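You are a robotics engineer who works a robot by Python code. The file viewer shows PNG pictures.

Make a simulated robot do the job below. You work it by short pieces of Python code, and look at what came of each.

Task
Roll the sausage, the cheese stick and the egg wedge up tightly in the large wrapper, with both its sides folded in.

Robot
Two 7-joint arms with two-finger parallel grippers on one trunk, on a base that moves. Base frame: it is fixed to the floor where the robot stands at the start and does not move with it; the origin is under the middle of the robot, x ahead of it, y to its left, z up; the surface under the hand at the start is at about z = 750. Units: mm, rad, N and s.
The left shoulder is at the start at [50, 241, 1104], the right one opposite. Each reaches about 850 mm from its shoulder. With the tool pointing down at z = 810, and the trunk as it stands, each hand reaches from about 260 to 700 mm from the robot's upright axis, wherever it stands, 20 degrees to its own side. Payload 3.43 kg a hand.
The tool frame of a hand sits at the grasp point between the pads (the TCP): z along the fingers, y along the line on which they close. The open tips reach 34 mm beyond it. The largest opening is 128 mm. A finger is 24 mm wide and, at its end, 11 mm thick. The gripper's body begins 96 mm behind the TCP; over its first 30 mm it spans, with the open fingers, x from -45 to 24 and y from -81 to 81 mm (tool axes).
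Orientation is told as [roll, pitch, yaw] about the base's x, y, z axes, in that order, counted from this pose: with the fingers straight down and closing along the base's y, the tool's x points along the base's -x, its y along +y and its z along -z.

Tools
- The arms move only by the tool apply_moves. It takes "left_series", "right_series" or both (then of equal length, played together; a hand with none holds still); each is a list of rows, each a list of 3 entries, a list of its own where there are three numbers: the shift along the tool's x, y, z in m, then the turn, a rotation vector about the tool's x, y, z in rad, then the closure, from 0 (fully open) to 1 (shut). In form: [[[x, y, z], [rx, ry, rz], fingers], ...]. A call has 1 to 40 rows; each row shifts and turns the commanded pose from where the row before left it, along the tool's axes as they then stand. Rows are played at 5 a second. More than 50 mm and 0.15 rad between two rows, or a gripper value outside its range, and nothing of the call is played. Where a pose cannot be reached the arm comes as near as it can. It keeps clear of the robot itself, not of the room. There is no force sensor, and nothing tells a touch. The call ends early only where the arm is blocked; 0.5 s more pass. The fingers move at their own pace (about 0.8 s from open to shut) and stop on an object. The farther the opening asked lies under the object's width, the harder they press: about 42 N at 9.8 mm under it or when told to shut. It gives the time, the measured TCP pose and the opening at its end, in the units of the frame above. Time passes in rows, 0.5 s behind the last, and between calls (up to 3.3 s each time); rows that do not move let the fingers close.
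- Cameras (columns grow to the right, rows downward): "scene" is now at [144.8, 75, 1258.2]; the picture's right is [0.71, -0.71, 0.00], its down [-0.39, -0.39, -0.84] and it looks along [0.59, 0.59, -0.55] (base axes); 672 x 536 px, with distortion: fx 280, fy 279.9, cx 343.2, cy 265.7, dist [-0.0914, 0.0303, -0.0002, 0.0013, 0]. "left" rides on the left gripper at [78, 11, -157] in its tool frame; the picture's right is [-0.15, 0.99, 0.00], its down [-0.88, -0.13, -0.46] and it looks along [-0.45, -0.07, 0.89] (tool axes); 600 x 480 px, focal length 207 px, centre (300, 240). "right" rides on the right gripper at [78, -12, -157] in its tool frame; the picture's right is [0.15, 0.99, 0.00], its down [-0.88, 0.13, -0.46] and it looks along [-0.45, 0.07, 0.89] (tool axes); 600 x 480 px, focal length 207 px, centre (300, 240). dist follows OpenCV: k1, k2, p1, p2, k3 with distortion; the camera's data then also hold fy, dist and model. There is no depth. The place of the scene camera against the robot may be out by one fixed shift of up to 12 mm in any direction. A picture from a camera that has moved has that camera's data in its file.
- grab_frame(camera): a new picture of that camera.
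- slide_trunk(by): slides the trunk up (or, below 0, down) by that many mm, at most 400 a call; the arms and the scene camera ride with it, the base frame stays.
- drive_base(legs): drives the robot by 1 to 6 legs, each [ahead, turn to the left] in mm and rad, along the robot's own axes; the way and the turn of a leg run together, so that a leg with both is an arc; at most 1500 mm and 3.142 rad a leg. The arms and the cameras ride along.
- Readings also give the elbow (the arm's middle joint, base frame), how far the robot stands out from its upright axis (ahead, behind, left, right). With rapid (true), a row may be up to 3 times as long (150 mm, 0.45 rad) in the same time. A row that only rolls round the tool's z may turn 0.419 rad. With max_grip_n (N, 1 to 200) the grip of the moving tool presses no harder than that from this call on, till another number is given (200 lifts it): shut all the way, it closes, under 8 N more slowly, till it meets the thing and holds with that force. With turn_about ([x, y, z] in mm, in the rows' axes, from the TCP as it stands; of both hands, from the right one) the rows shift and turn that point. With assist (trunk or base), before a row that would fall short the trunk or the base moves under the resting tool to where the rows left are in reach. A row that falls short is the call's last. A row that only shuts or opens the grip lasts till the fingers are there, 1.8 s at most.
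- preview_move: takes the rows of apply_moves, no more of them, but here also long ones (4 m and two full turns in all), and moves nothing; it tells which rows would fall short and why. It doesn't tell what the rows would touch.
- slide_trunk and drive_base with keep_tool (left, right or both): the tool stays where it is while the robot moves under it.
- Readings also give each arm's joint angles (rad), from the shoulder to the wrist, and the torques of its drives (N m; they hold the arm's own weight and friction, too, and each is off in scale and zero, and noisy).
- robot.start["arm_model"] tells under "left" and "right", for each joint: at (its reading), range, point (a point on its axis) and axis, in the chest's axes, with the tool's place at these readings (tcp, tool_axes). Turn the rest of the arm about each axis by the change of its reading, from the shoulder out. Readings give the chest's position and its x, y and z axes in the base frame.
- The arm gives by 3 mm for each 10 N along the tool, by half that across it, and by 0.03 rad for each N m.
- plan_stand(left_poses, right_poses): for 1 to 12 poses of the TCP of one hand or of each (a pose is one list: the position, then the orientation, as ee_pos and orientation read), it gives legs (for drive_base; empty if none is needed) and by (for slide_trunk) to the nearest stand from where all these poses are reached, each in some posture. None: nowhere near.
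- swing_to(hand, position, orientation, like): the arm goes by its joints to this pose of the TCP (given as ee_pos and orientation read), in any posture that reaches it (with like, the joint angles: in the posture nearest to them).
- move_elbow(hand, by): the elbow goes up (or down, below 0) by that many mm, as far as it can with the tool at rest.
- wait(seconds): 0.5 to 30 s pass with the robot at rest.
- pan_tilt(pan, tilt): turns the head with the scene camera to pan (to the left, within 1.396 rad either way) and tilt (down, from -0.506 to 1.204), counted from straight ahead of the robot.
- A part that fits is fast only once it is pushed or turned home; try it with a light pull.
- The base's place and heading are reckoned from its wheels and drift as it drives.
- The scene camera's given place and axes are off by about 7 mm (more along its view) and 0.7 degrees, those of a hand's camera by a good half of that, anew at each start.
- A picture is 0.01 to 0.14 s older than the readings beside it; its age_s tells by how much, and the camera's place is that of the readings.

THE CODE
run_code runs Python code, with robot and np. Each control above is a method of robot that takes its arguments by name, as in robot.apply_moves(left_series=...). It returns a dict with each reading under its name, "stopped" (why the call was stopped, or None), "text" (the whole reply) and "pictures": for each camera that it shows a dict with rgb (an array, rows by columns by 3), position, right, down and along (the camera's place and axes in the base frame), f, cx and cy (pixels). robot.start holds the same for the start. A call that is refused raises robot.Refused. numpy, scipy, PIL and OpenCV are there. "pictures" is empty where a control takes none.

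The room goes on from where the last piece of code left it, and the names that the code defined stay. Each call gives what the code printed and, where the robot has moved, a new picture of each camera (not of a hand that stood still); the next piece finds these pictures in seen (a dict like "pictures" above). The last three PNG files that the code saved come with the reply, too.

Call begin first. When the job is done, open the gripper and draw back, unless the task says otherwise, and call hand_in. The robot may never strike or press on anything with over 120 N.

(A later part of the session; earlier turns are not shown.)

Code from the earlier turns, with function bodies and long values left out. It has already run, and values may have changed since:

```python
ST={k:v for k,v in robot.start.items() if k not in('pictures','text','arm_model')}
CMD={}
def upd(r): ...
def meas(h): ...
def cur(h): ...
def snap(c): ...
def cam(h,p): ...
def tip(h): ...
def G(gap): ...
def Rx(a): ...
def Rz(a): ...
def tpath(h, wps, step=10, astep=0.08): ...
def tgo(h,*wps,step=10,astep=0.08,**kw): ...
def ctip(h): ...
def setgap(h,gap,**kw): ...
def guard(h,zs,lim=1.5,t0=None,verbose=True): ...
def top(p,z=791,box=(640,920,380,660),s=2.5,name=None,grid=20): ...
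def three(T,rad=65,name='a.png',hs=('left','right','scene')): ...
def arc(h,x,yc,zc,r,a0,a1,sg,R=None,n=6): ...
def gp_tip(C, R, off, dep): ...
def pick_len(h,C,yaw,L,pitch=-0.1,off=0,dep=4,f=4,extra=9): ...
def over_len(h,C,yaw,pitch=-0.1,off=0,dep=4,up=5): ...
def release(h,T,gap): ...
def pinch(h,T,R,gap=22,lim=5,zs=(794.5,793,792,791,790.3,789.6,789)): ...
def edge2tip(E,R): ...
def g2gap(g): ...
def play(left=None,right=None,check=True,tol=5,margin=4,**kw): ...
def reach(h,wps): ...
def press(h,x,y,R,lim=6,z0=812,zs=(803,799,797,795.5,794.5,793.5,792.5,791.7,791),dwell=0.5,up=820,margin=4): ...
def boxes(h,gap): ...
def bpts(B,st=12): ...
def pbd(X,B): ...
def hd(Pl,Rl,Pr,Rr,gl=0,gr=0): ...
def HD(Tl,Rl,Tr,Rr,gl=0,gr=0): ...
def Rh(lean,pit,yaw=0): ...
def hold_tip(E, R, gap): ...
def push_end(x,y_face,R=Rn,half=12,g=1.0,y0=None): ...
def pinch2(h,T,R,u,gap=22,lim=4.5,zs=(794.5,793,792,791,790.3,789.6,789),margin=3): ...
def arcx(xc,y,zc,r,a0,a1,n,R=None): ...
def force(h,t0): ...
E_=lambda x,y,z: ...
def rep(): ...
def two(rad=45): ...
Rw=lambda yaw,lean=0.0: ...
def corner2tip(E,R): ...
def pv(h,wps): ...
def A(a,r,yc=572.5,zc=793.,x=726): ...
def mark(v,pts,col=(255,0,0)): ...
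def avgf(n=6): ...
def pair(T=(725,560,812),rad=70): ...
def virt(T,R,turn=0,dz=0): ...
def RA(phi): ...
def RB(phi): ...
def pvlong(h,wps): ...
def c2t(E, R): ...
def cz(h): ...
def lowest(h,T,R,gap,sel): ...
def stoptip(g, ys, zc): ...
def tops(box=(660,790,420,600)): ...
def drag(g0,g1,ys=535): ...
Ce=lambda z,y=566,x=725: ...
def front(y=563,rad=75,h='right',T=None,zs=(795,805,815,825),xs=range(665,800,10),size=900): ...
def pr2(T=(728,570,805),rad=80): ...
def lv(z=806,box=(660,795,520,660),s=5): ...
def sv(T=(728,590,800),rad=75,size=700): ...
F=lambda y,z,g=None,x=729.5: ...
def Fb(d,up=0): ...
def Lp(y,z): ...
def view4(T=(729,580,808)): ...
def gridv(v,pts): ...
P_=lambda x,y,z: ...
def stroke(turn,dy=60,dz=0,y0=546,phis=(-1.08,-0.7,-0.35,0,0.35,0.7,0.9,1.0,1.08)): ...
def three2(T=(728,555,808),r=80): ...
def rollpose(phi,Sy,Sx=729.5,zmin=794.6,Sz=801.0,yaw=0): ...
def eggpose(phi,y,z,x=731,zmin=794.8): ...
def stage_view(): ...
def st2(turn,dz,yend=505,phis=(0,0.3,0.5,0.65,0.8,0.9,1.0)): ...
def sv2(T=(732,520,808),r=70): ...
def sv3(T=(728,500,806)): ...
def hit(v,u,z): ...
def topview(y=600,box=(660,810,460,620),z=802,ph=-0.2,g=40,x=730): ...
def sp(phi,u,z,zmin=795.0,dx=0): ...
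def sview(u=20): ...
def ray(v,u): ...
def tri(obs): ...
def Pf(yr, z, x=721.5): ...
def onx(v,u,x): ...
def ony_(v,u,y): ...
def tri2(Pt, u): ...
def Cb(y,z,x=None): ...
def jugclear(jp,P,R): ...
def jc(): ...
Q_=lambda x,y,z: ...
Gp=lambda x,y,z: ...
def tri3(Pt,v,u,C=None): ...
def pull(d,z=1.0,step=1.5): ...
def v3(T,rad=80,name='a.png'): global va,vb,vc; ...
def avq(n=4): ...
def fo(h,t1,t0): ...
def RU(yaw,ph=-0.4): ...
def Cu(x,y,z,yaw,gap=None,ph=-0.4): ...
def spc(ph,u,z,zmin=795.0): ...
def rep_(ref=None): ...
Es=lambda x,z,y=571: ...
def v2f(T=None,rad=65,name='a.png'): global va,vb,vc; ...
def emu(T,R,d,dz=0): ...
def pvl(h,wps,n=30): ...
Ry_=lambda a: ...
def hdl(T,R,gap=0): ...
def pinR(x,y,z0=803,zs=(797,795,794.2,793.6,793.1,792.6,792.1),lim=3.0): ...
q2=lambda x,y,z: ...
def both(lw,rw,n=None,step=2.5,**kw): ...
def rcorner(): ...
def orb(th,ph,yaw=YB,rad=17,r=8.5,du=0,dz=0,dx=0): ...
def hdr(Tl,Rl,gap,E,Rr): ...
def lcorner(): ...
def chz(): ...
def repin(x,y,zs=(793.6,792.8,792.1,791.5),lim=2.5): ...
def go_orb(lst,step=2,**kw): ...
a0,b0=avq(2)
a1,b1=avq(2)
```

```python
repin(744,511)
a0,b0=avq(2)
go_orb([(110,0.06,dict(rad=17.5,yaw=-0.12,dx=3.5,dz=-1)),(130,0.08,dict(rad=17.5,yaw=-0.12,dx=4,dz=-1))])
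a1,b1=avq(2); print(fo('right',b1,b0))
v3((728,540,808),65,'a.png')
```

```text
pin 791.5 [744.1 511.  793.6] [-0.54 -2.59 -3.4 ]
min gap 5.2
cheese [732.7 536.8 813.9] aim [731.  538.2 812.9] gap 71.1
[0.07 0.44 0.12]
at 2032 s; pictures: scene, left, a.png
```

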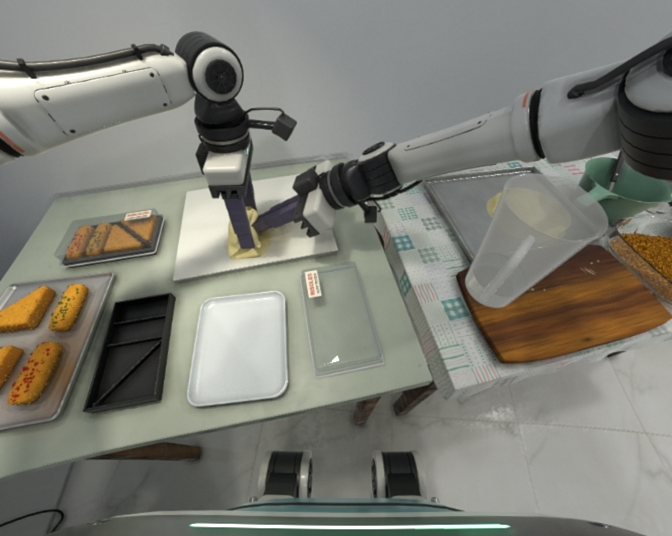

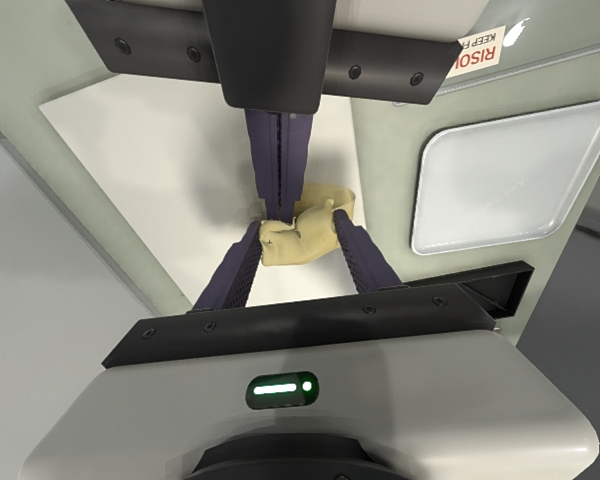

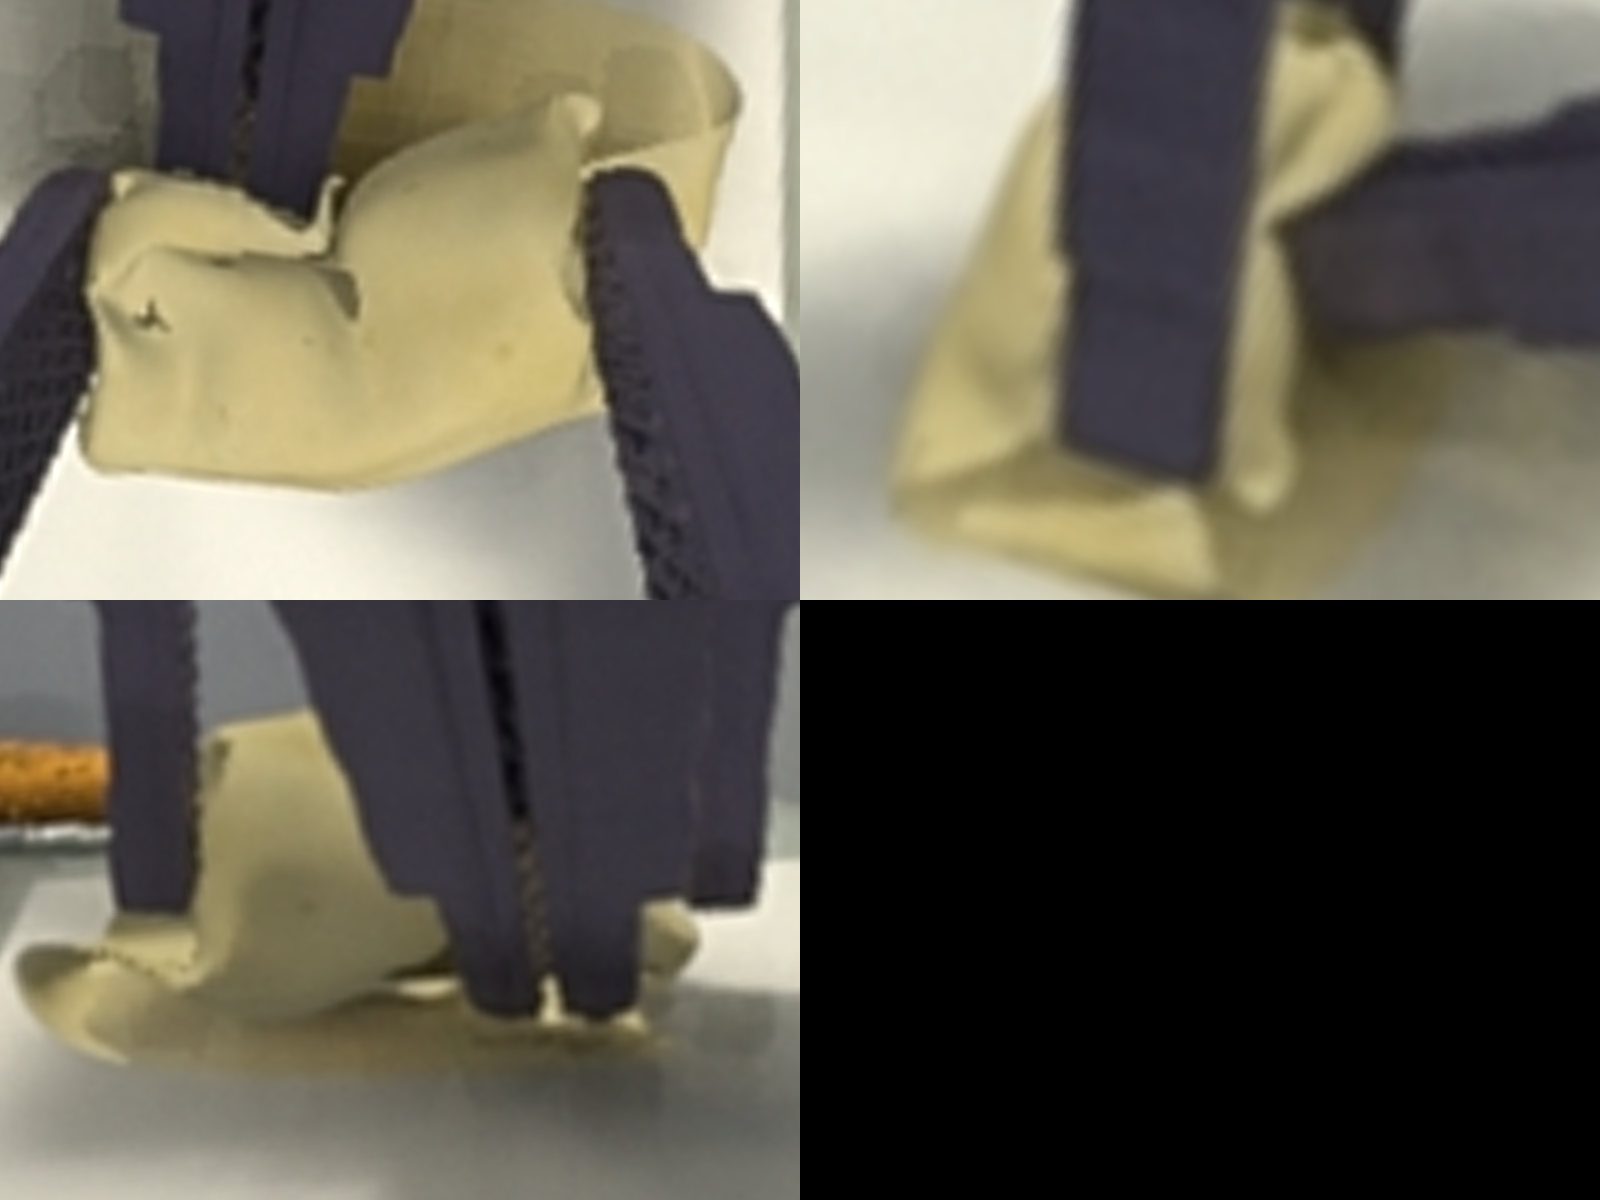

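```python
v3((708,518,802),36,'a.png')
pl=cam('left',snap('left')); top(pl,800,(655,805,470,600),5.5,None,10).save('b.png')
```

```text
at 2032 s; pictures: a.png, b.png
```

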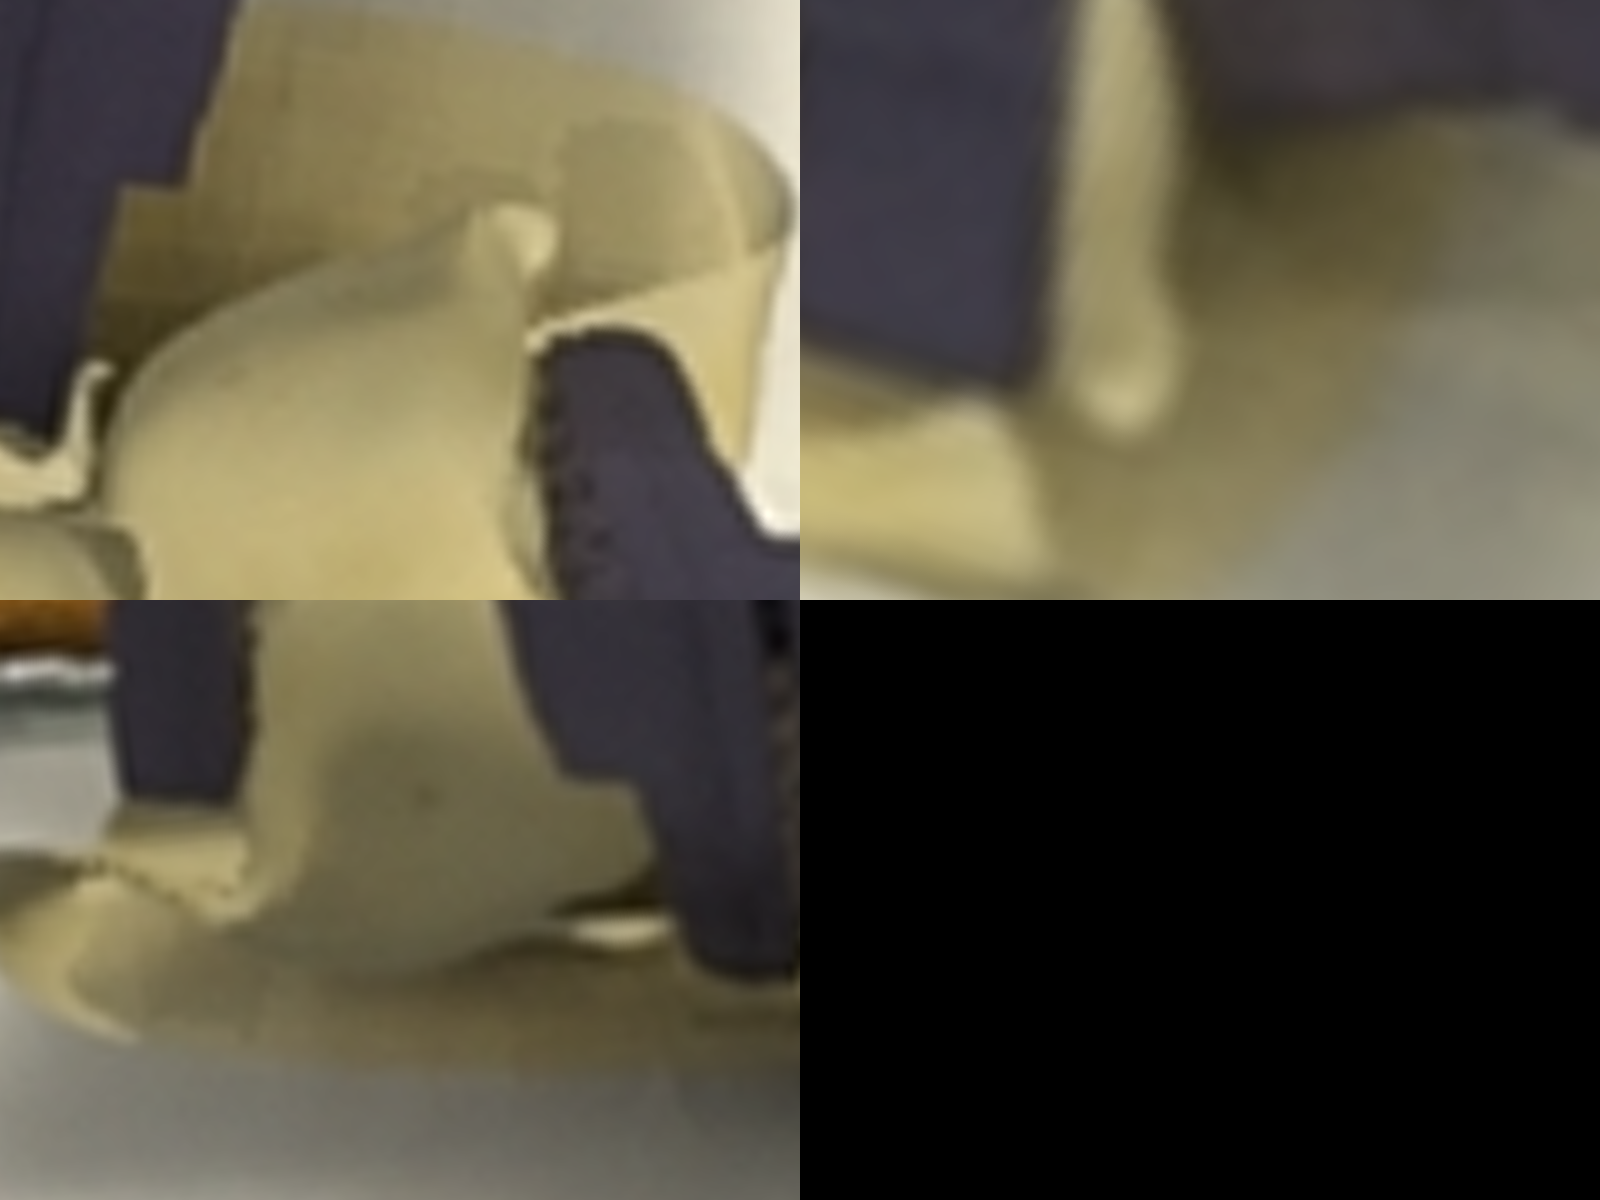

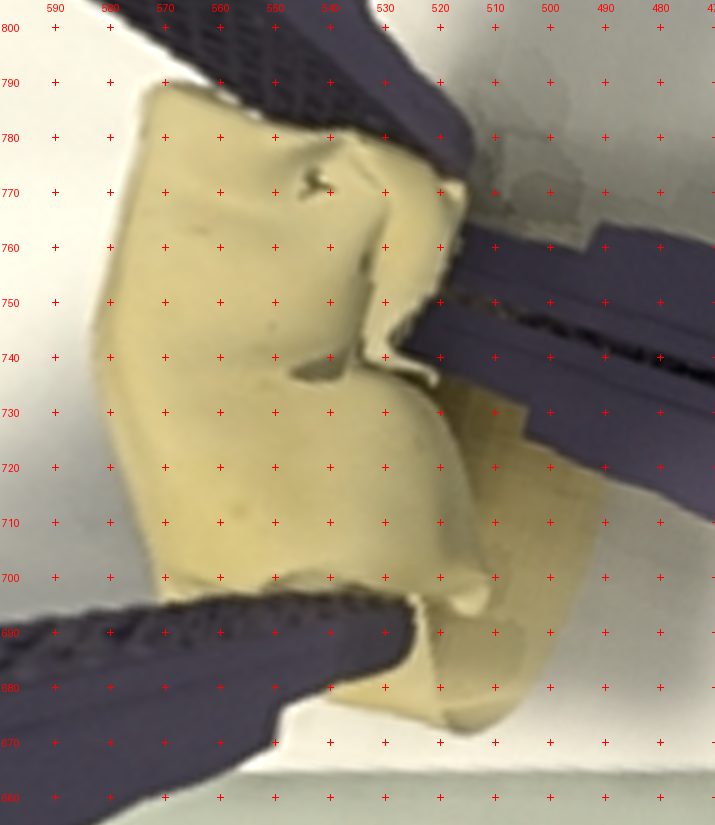

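```python
tgo('right',q2(743.7,510,794.8),step=4,check=False,tol=8,margin=-20); upd(robot.wait(seconds=0.5)); print(rcorner())
tgo('right',q2(742.5,506,796),q2(741,502,795.5),step=2,check=False,tol=8,margin=-20); upd(robot.wait(seconds=0.5)); print(rcorner())
repin(741,502)
a0,b0=avq(2)
go_orb([(145,0.08,dict(rad=17.5,yaw=-0.12,dx=4,dz=-0.5)),(160,0.08,dict(rad=17.5,yaw=-0.12,dx=4,dz=0.5))])
a1,b1=avq(2); print(fo('right',b1,b0))
v3((728,530,806),65,'a.png')
```

```text
[745.6 510.  796. ]
[742.5 501.8 797.5]
pin 791.5 [742.3 502.  792.5] [-0.55 -0.7  -2.39]
min gap 6.4
cheese [730.8 527.7 809.8] aim [729.8 528.6 807. ] gap 71.2
[ 0.29  1.41 -0.07]
at 2044 s; pictures: scene, right, left, a.png
```

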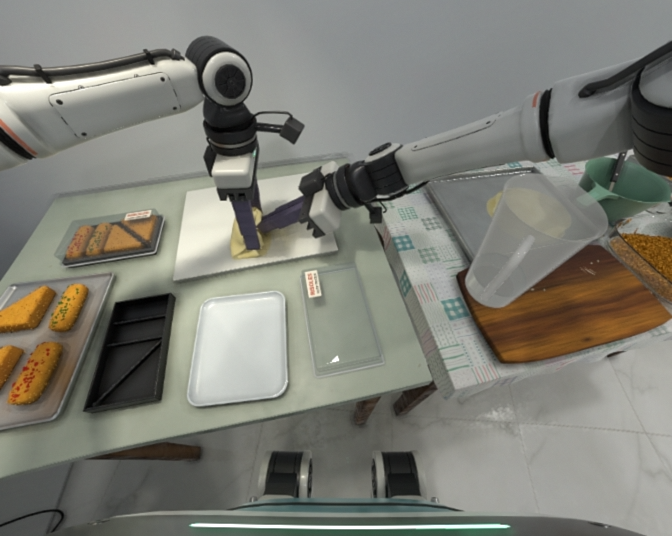

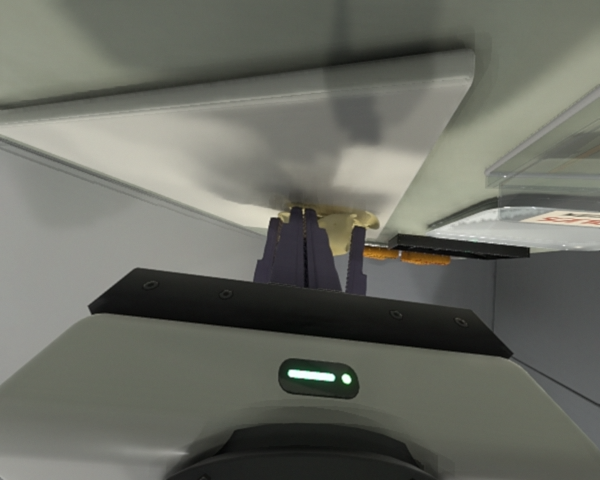

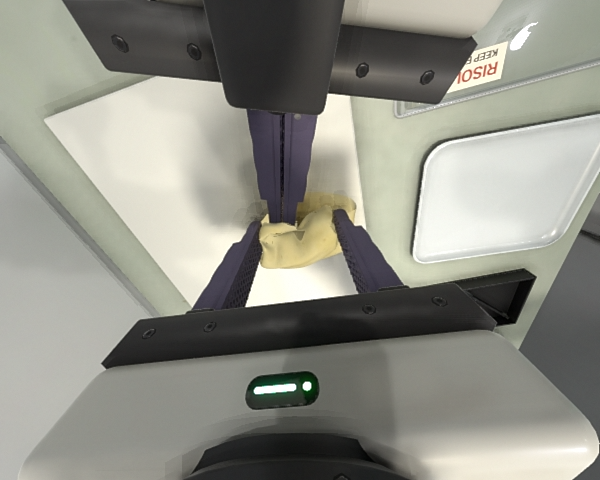

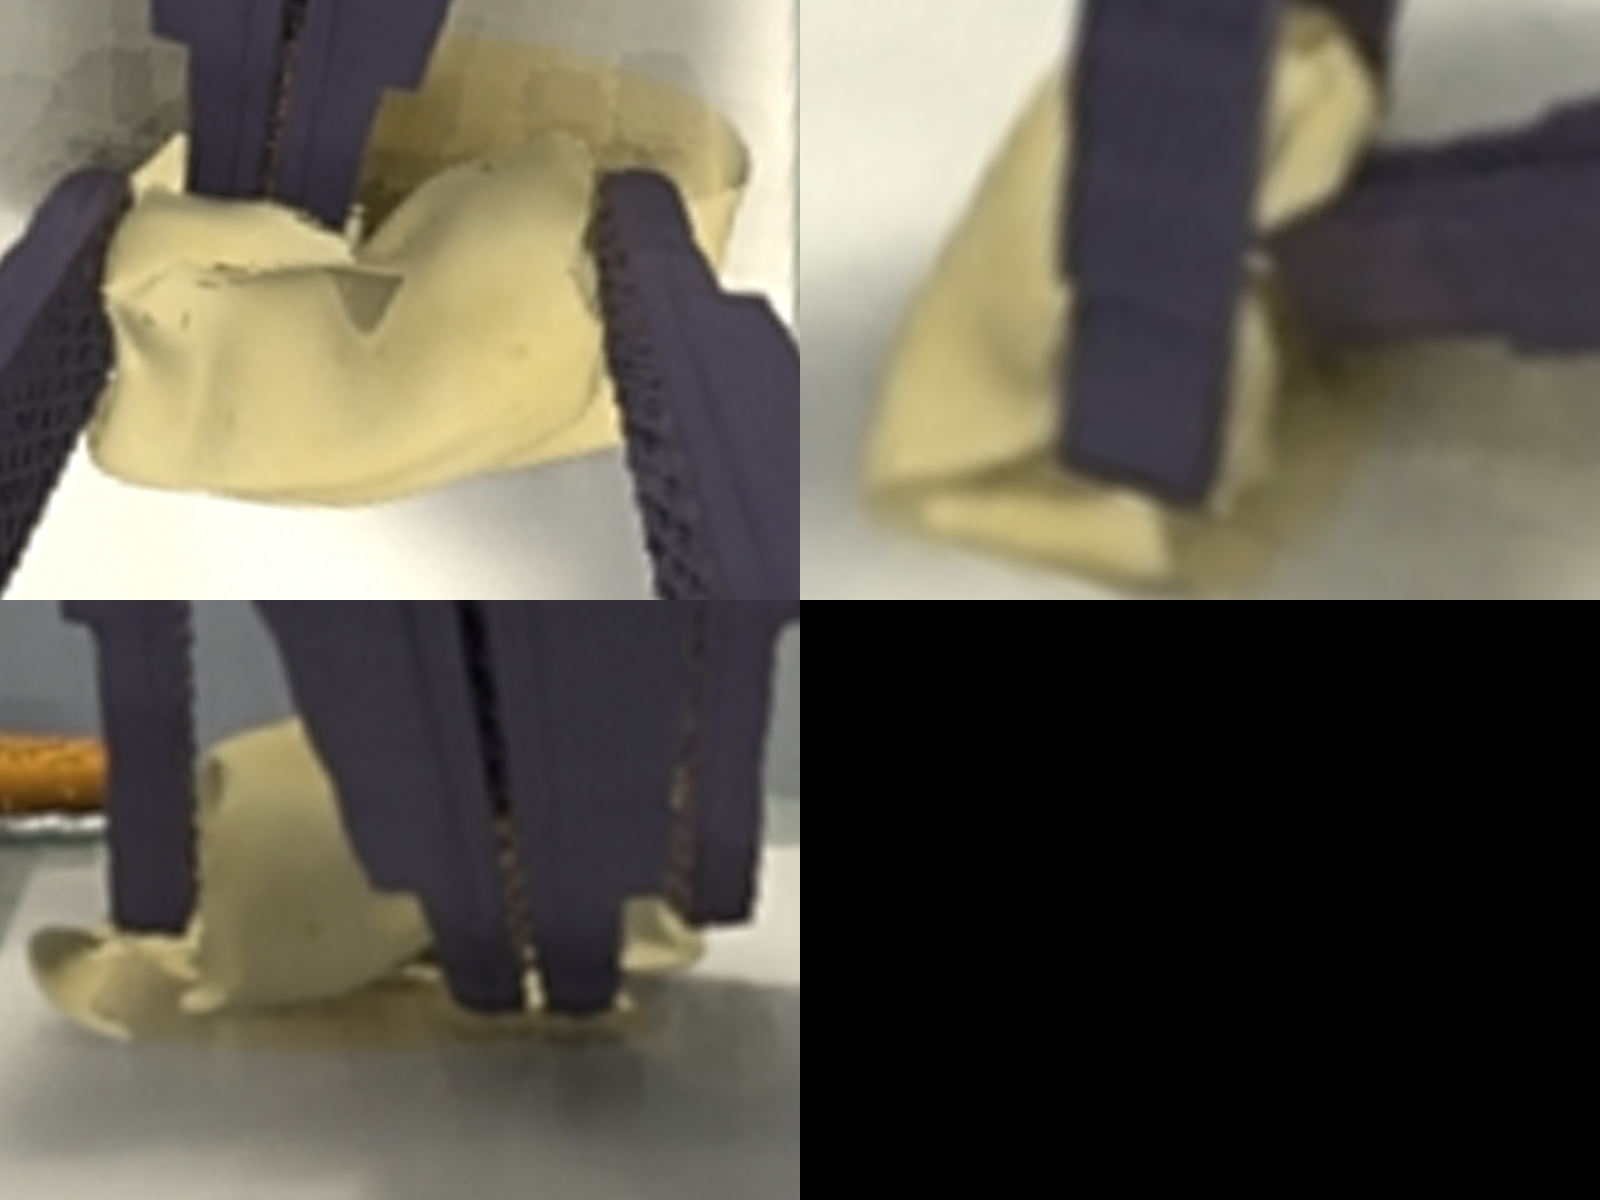

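```python
v3((762,522,800),32,'a.png')
```

```text
at 2044 s; pictures: a.png
```

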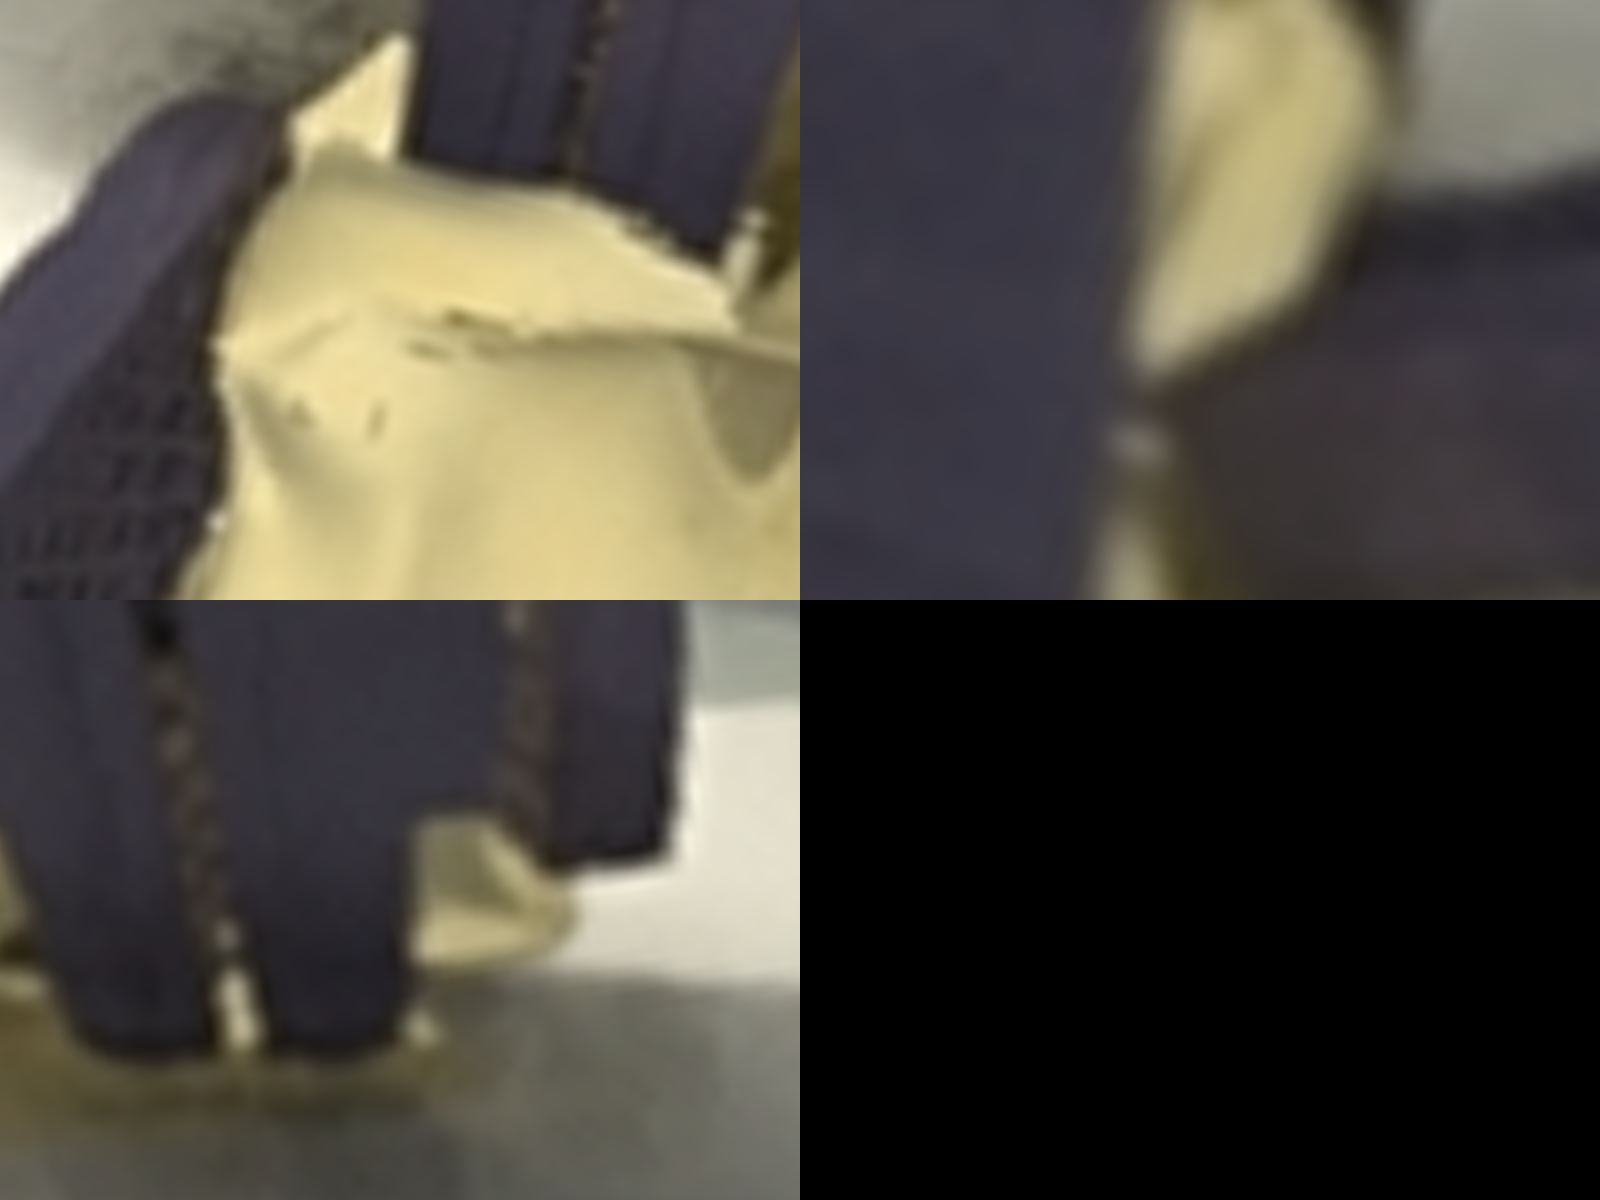

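```python
T=ctip('left'); print(T,tip('left'))
play(left=tpath('left',[(T+[0,0,-2.5],)],1.3,0.06),margin=-20,check=False,tol=8); upd(robot.wait(seconds=0.5)); print(chz())
tgo('right',q2(740.5,501,795),q2(735,498.5,796),step=2,check=False,tol=8,margin=-20)
repin(735,498.5)
a0,b0=avq(2)
for dz in (-3.5,-4.5,-5.5,-6.5,-7.5):
    play(left=tpath('left',[(T+[-0.2,-1.5,dz],)],1.5,0.06),margin=-20,check=False,tol=8)
    a1,b1=avq(1); fl=fo('left',a1,a0); print(dz,chz(),lcorner(),fl,fo('right',b1,b0))
    if -fl[2]>2.5 or chz()[2]<803.5: break
v3((728,530,806),65,'a.png')
```

```text
[729.216 519.588 801.995] [730.004 518.629 804.696]
[731.8 528.3 809.1]
pin 791.5 [734.5 497.7 794. ] [-0.43 -1.2  -2.45]
-3.5 [730.3 525.9 807.6] [728.2 505.  801.8] [ 0.15  0.07 -0.53] [-0.29 -0.39  1.11]
-4.5 [731.5 526.  805.4] [729.4 505.1 799.6] [ 0.37  0.19 -0.81] [ 0.39  0.47 -0.09]
-5.5 [731.4 526.2 805. ] [729.4 505.3 799.2] [-0.53  0.76 -1.07] [-0.24 -0.2   0.22]
-6.5 [729.8 525.5 804.3] [727.8 504.5 798.5] [ 0.09  0.17 -0.74] [0.5  0.24 0.15]
-7.5 [731.4 525.9 802.4] [729.4 504.9 796.6] [ 0.63  0.19 -0.83] [ 1.13  1.31 -0.14]
at 2058 s; pictures: scene, right, left, a.png
```

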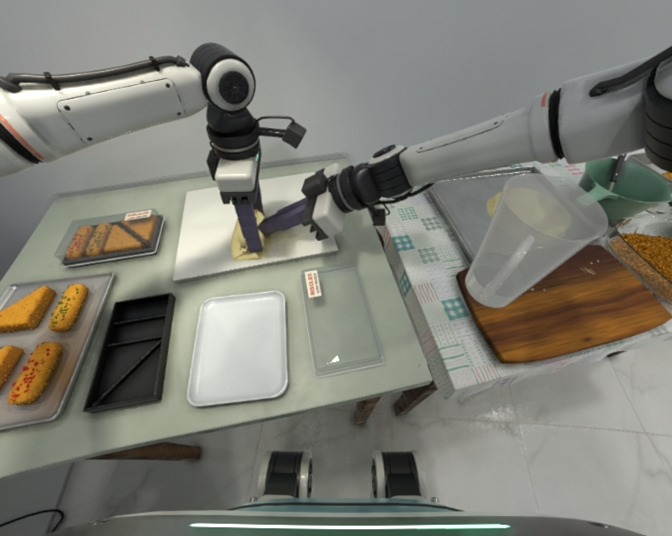

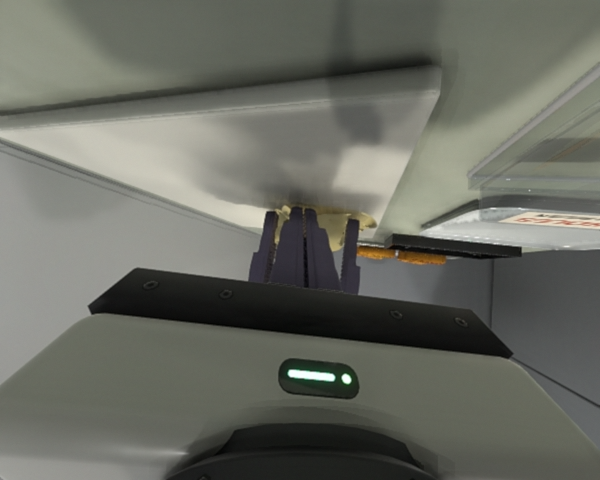

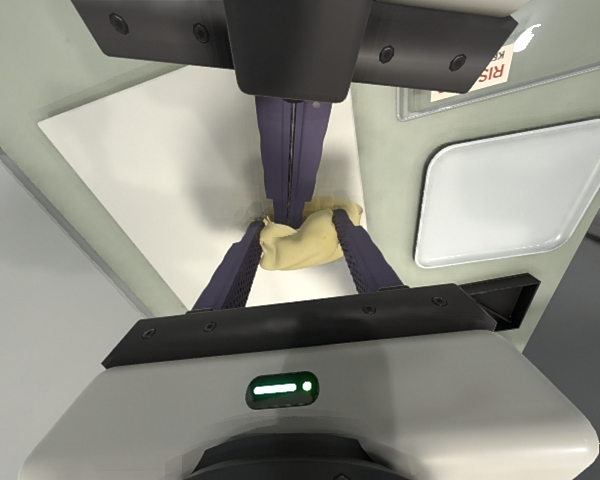

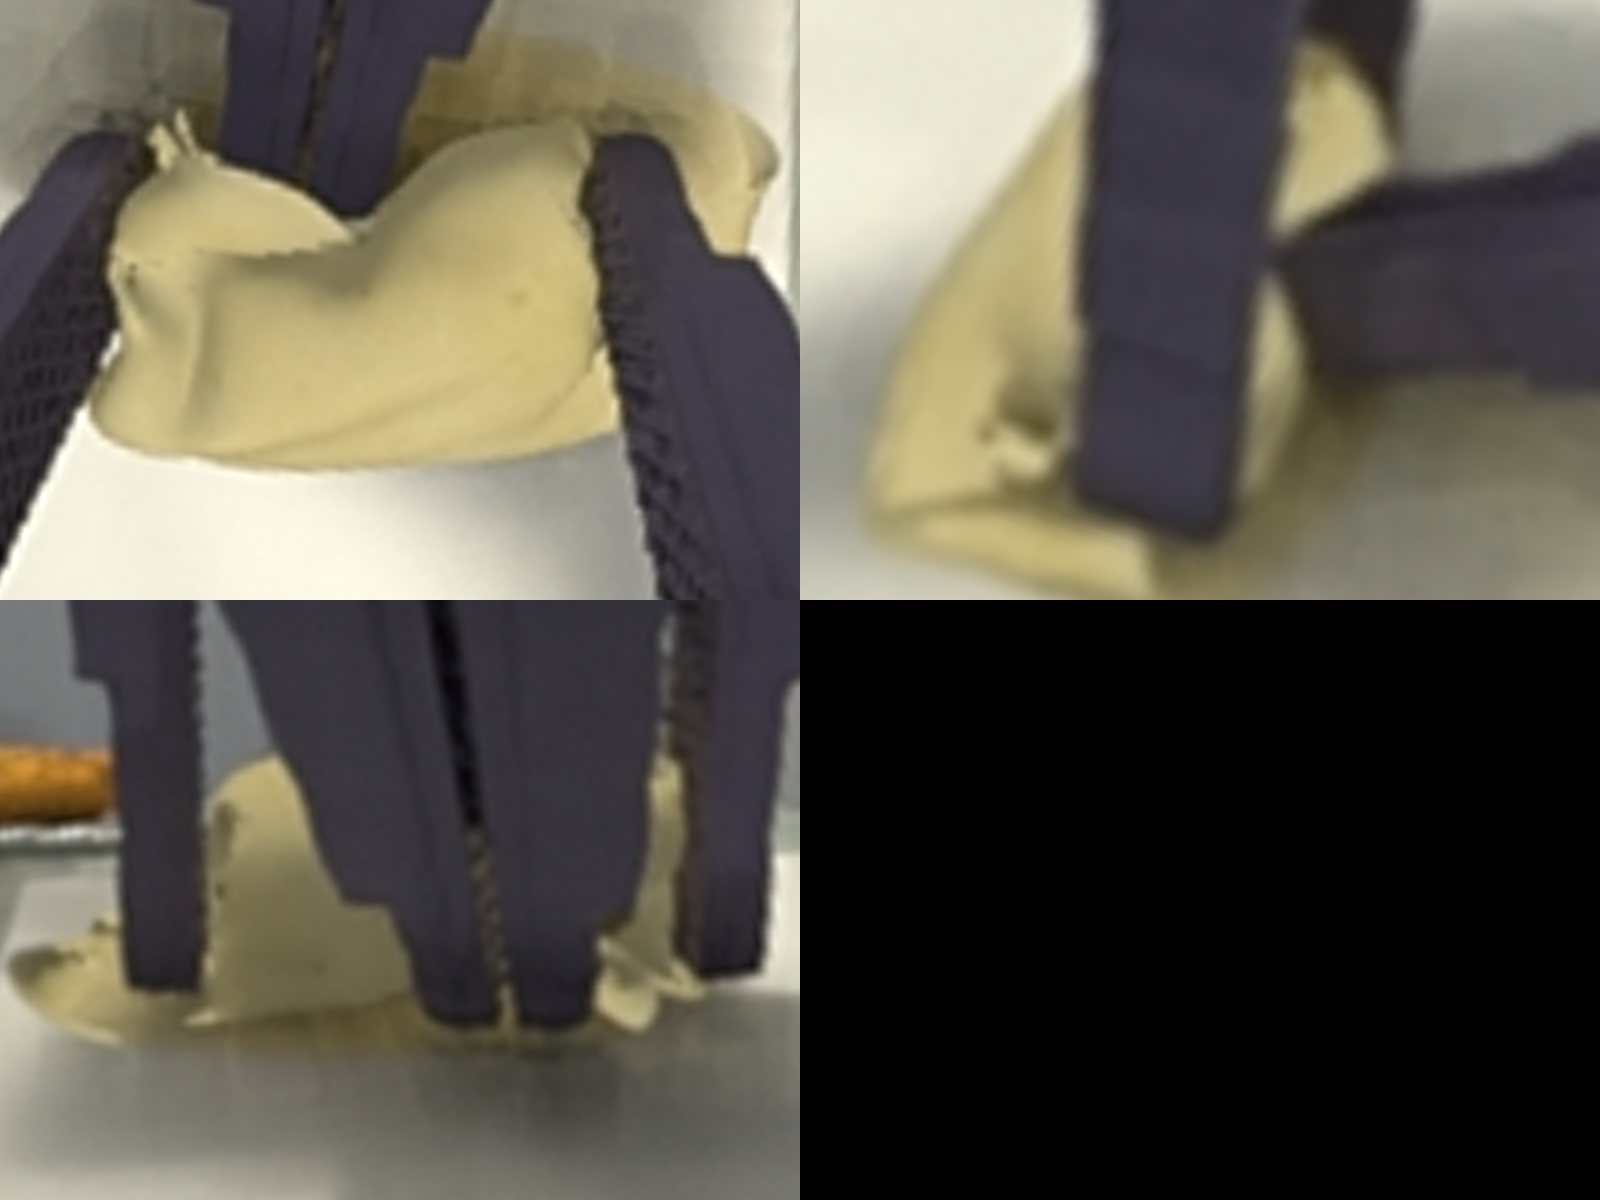

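```python
T=ctip('left')
play(left=tpath('left',[(T,None,G(76)),(T,None,G(76)),(T,None,G(82)),(T,None,G(82)),(T,None,G(88))],2,0.06),margin=-20,check=False,tol=8,max_grip_n=200); upd(robot.wait(seconds=1)); print(ST['left_finger_gap'])
v3((728,530,806),65,'a.png')
```

```text
87.9
at 2062 s; pictures: scene, left, a.png
```

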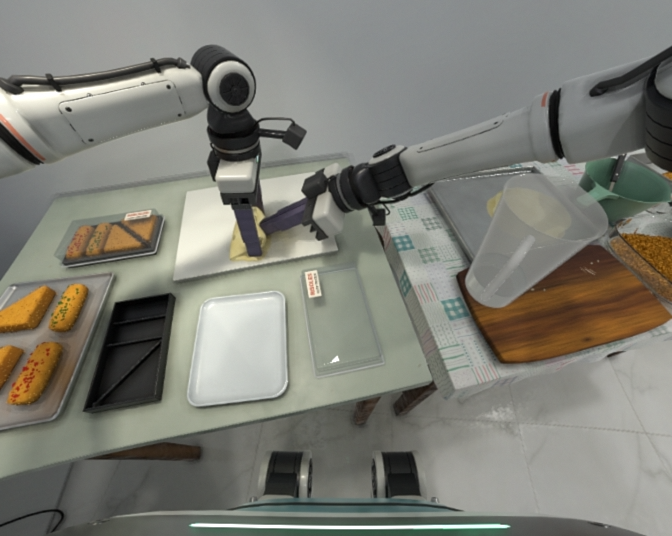

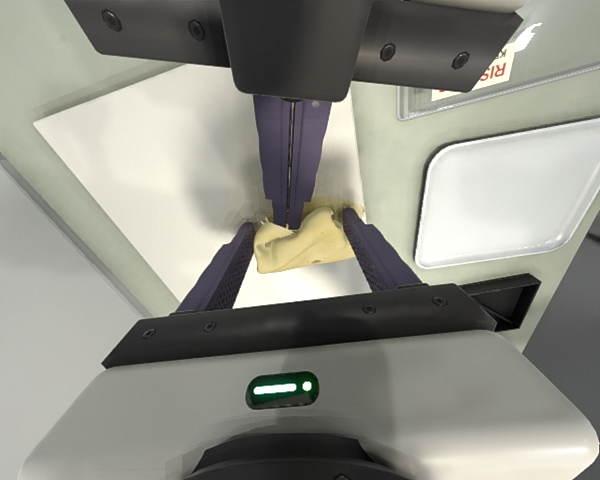

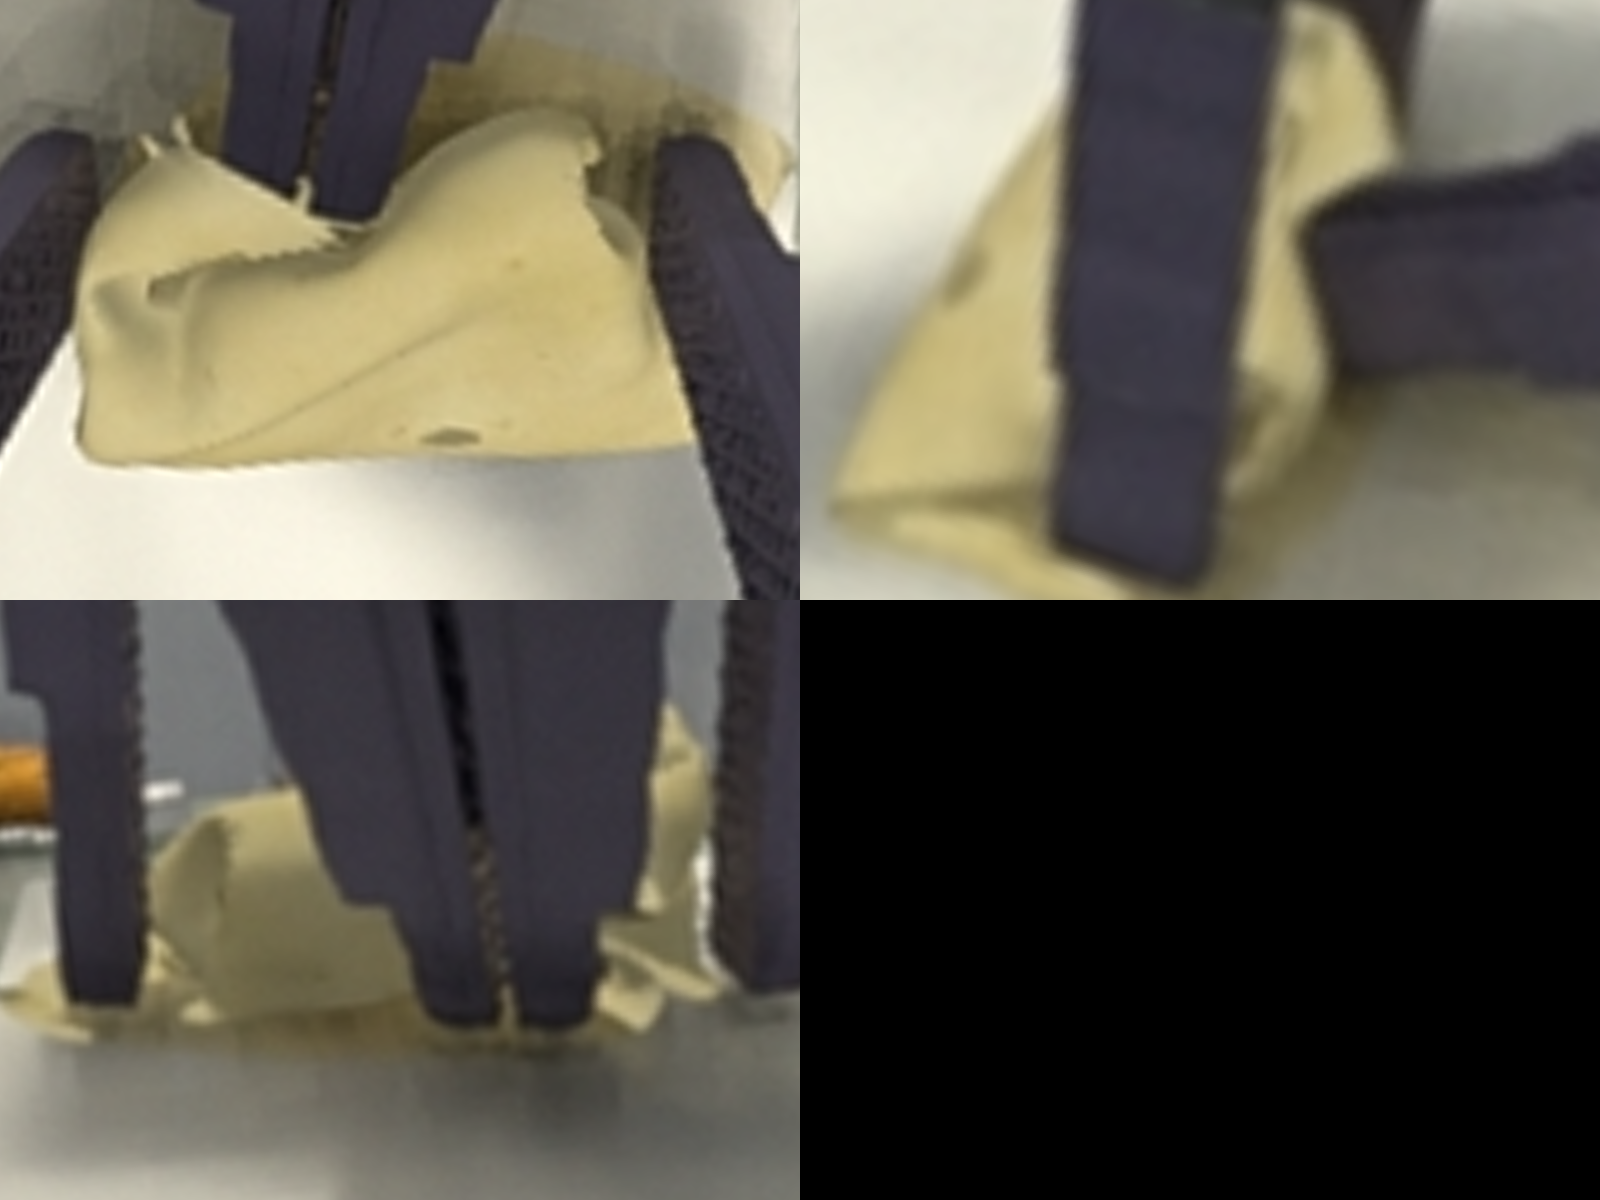

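```python
T=ctip('left'); R=cur('left')[1]
tgo('left',(T+[0,0,12],None,G(94)),(T+[0,3,45],None,G(98)),step=5,margin=0)
CMD.pop('left',None)
pl=topview(590,(655,805,465,600),808)
v3((728,530,808),65,'c.png')
```

```text
[ 719.157  546.288 1058.599]
at 2066 s; pictures: scene, left, b.png, a.png, c.png
```

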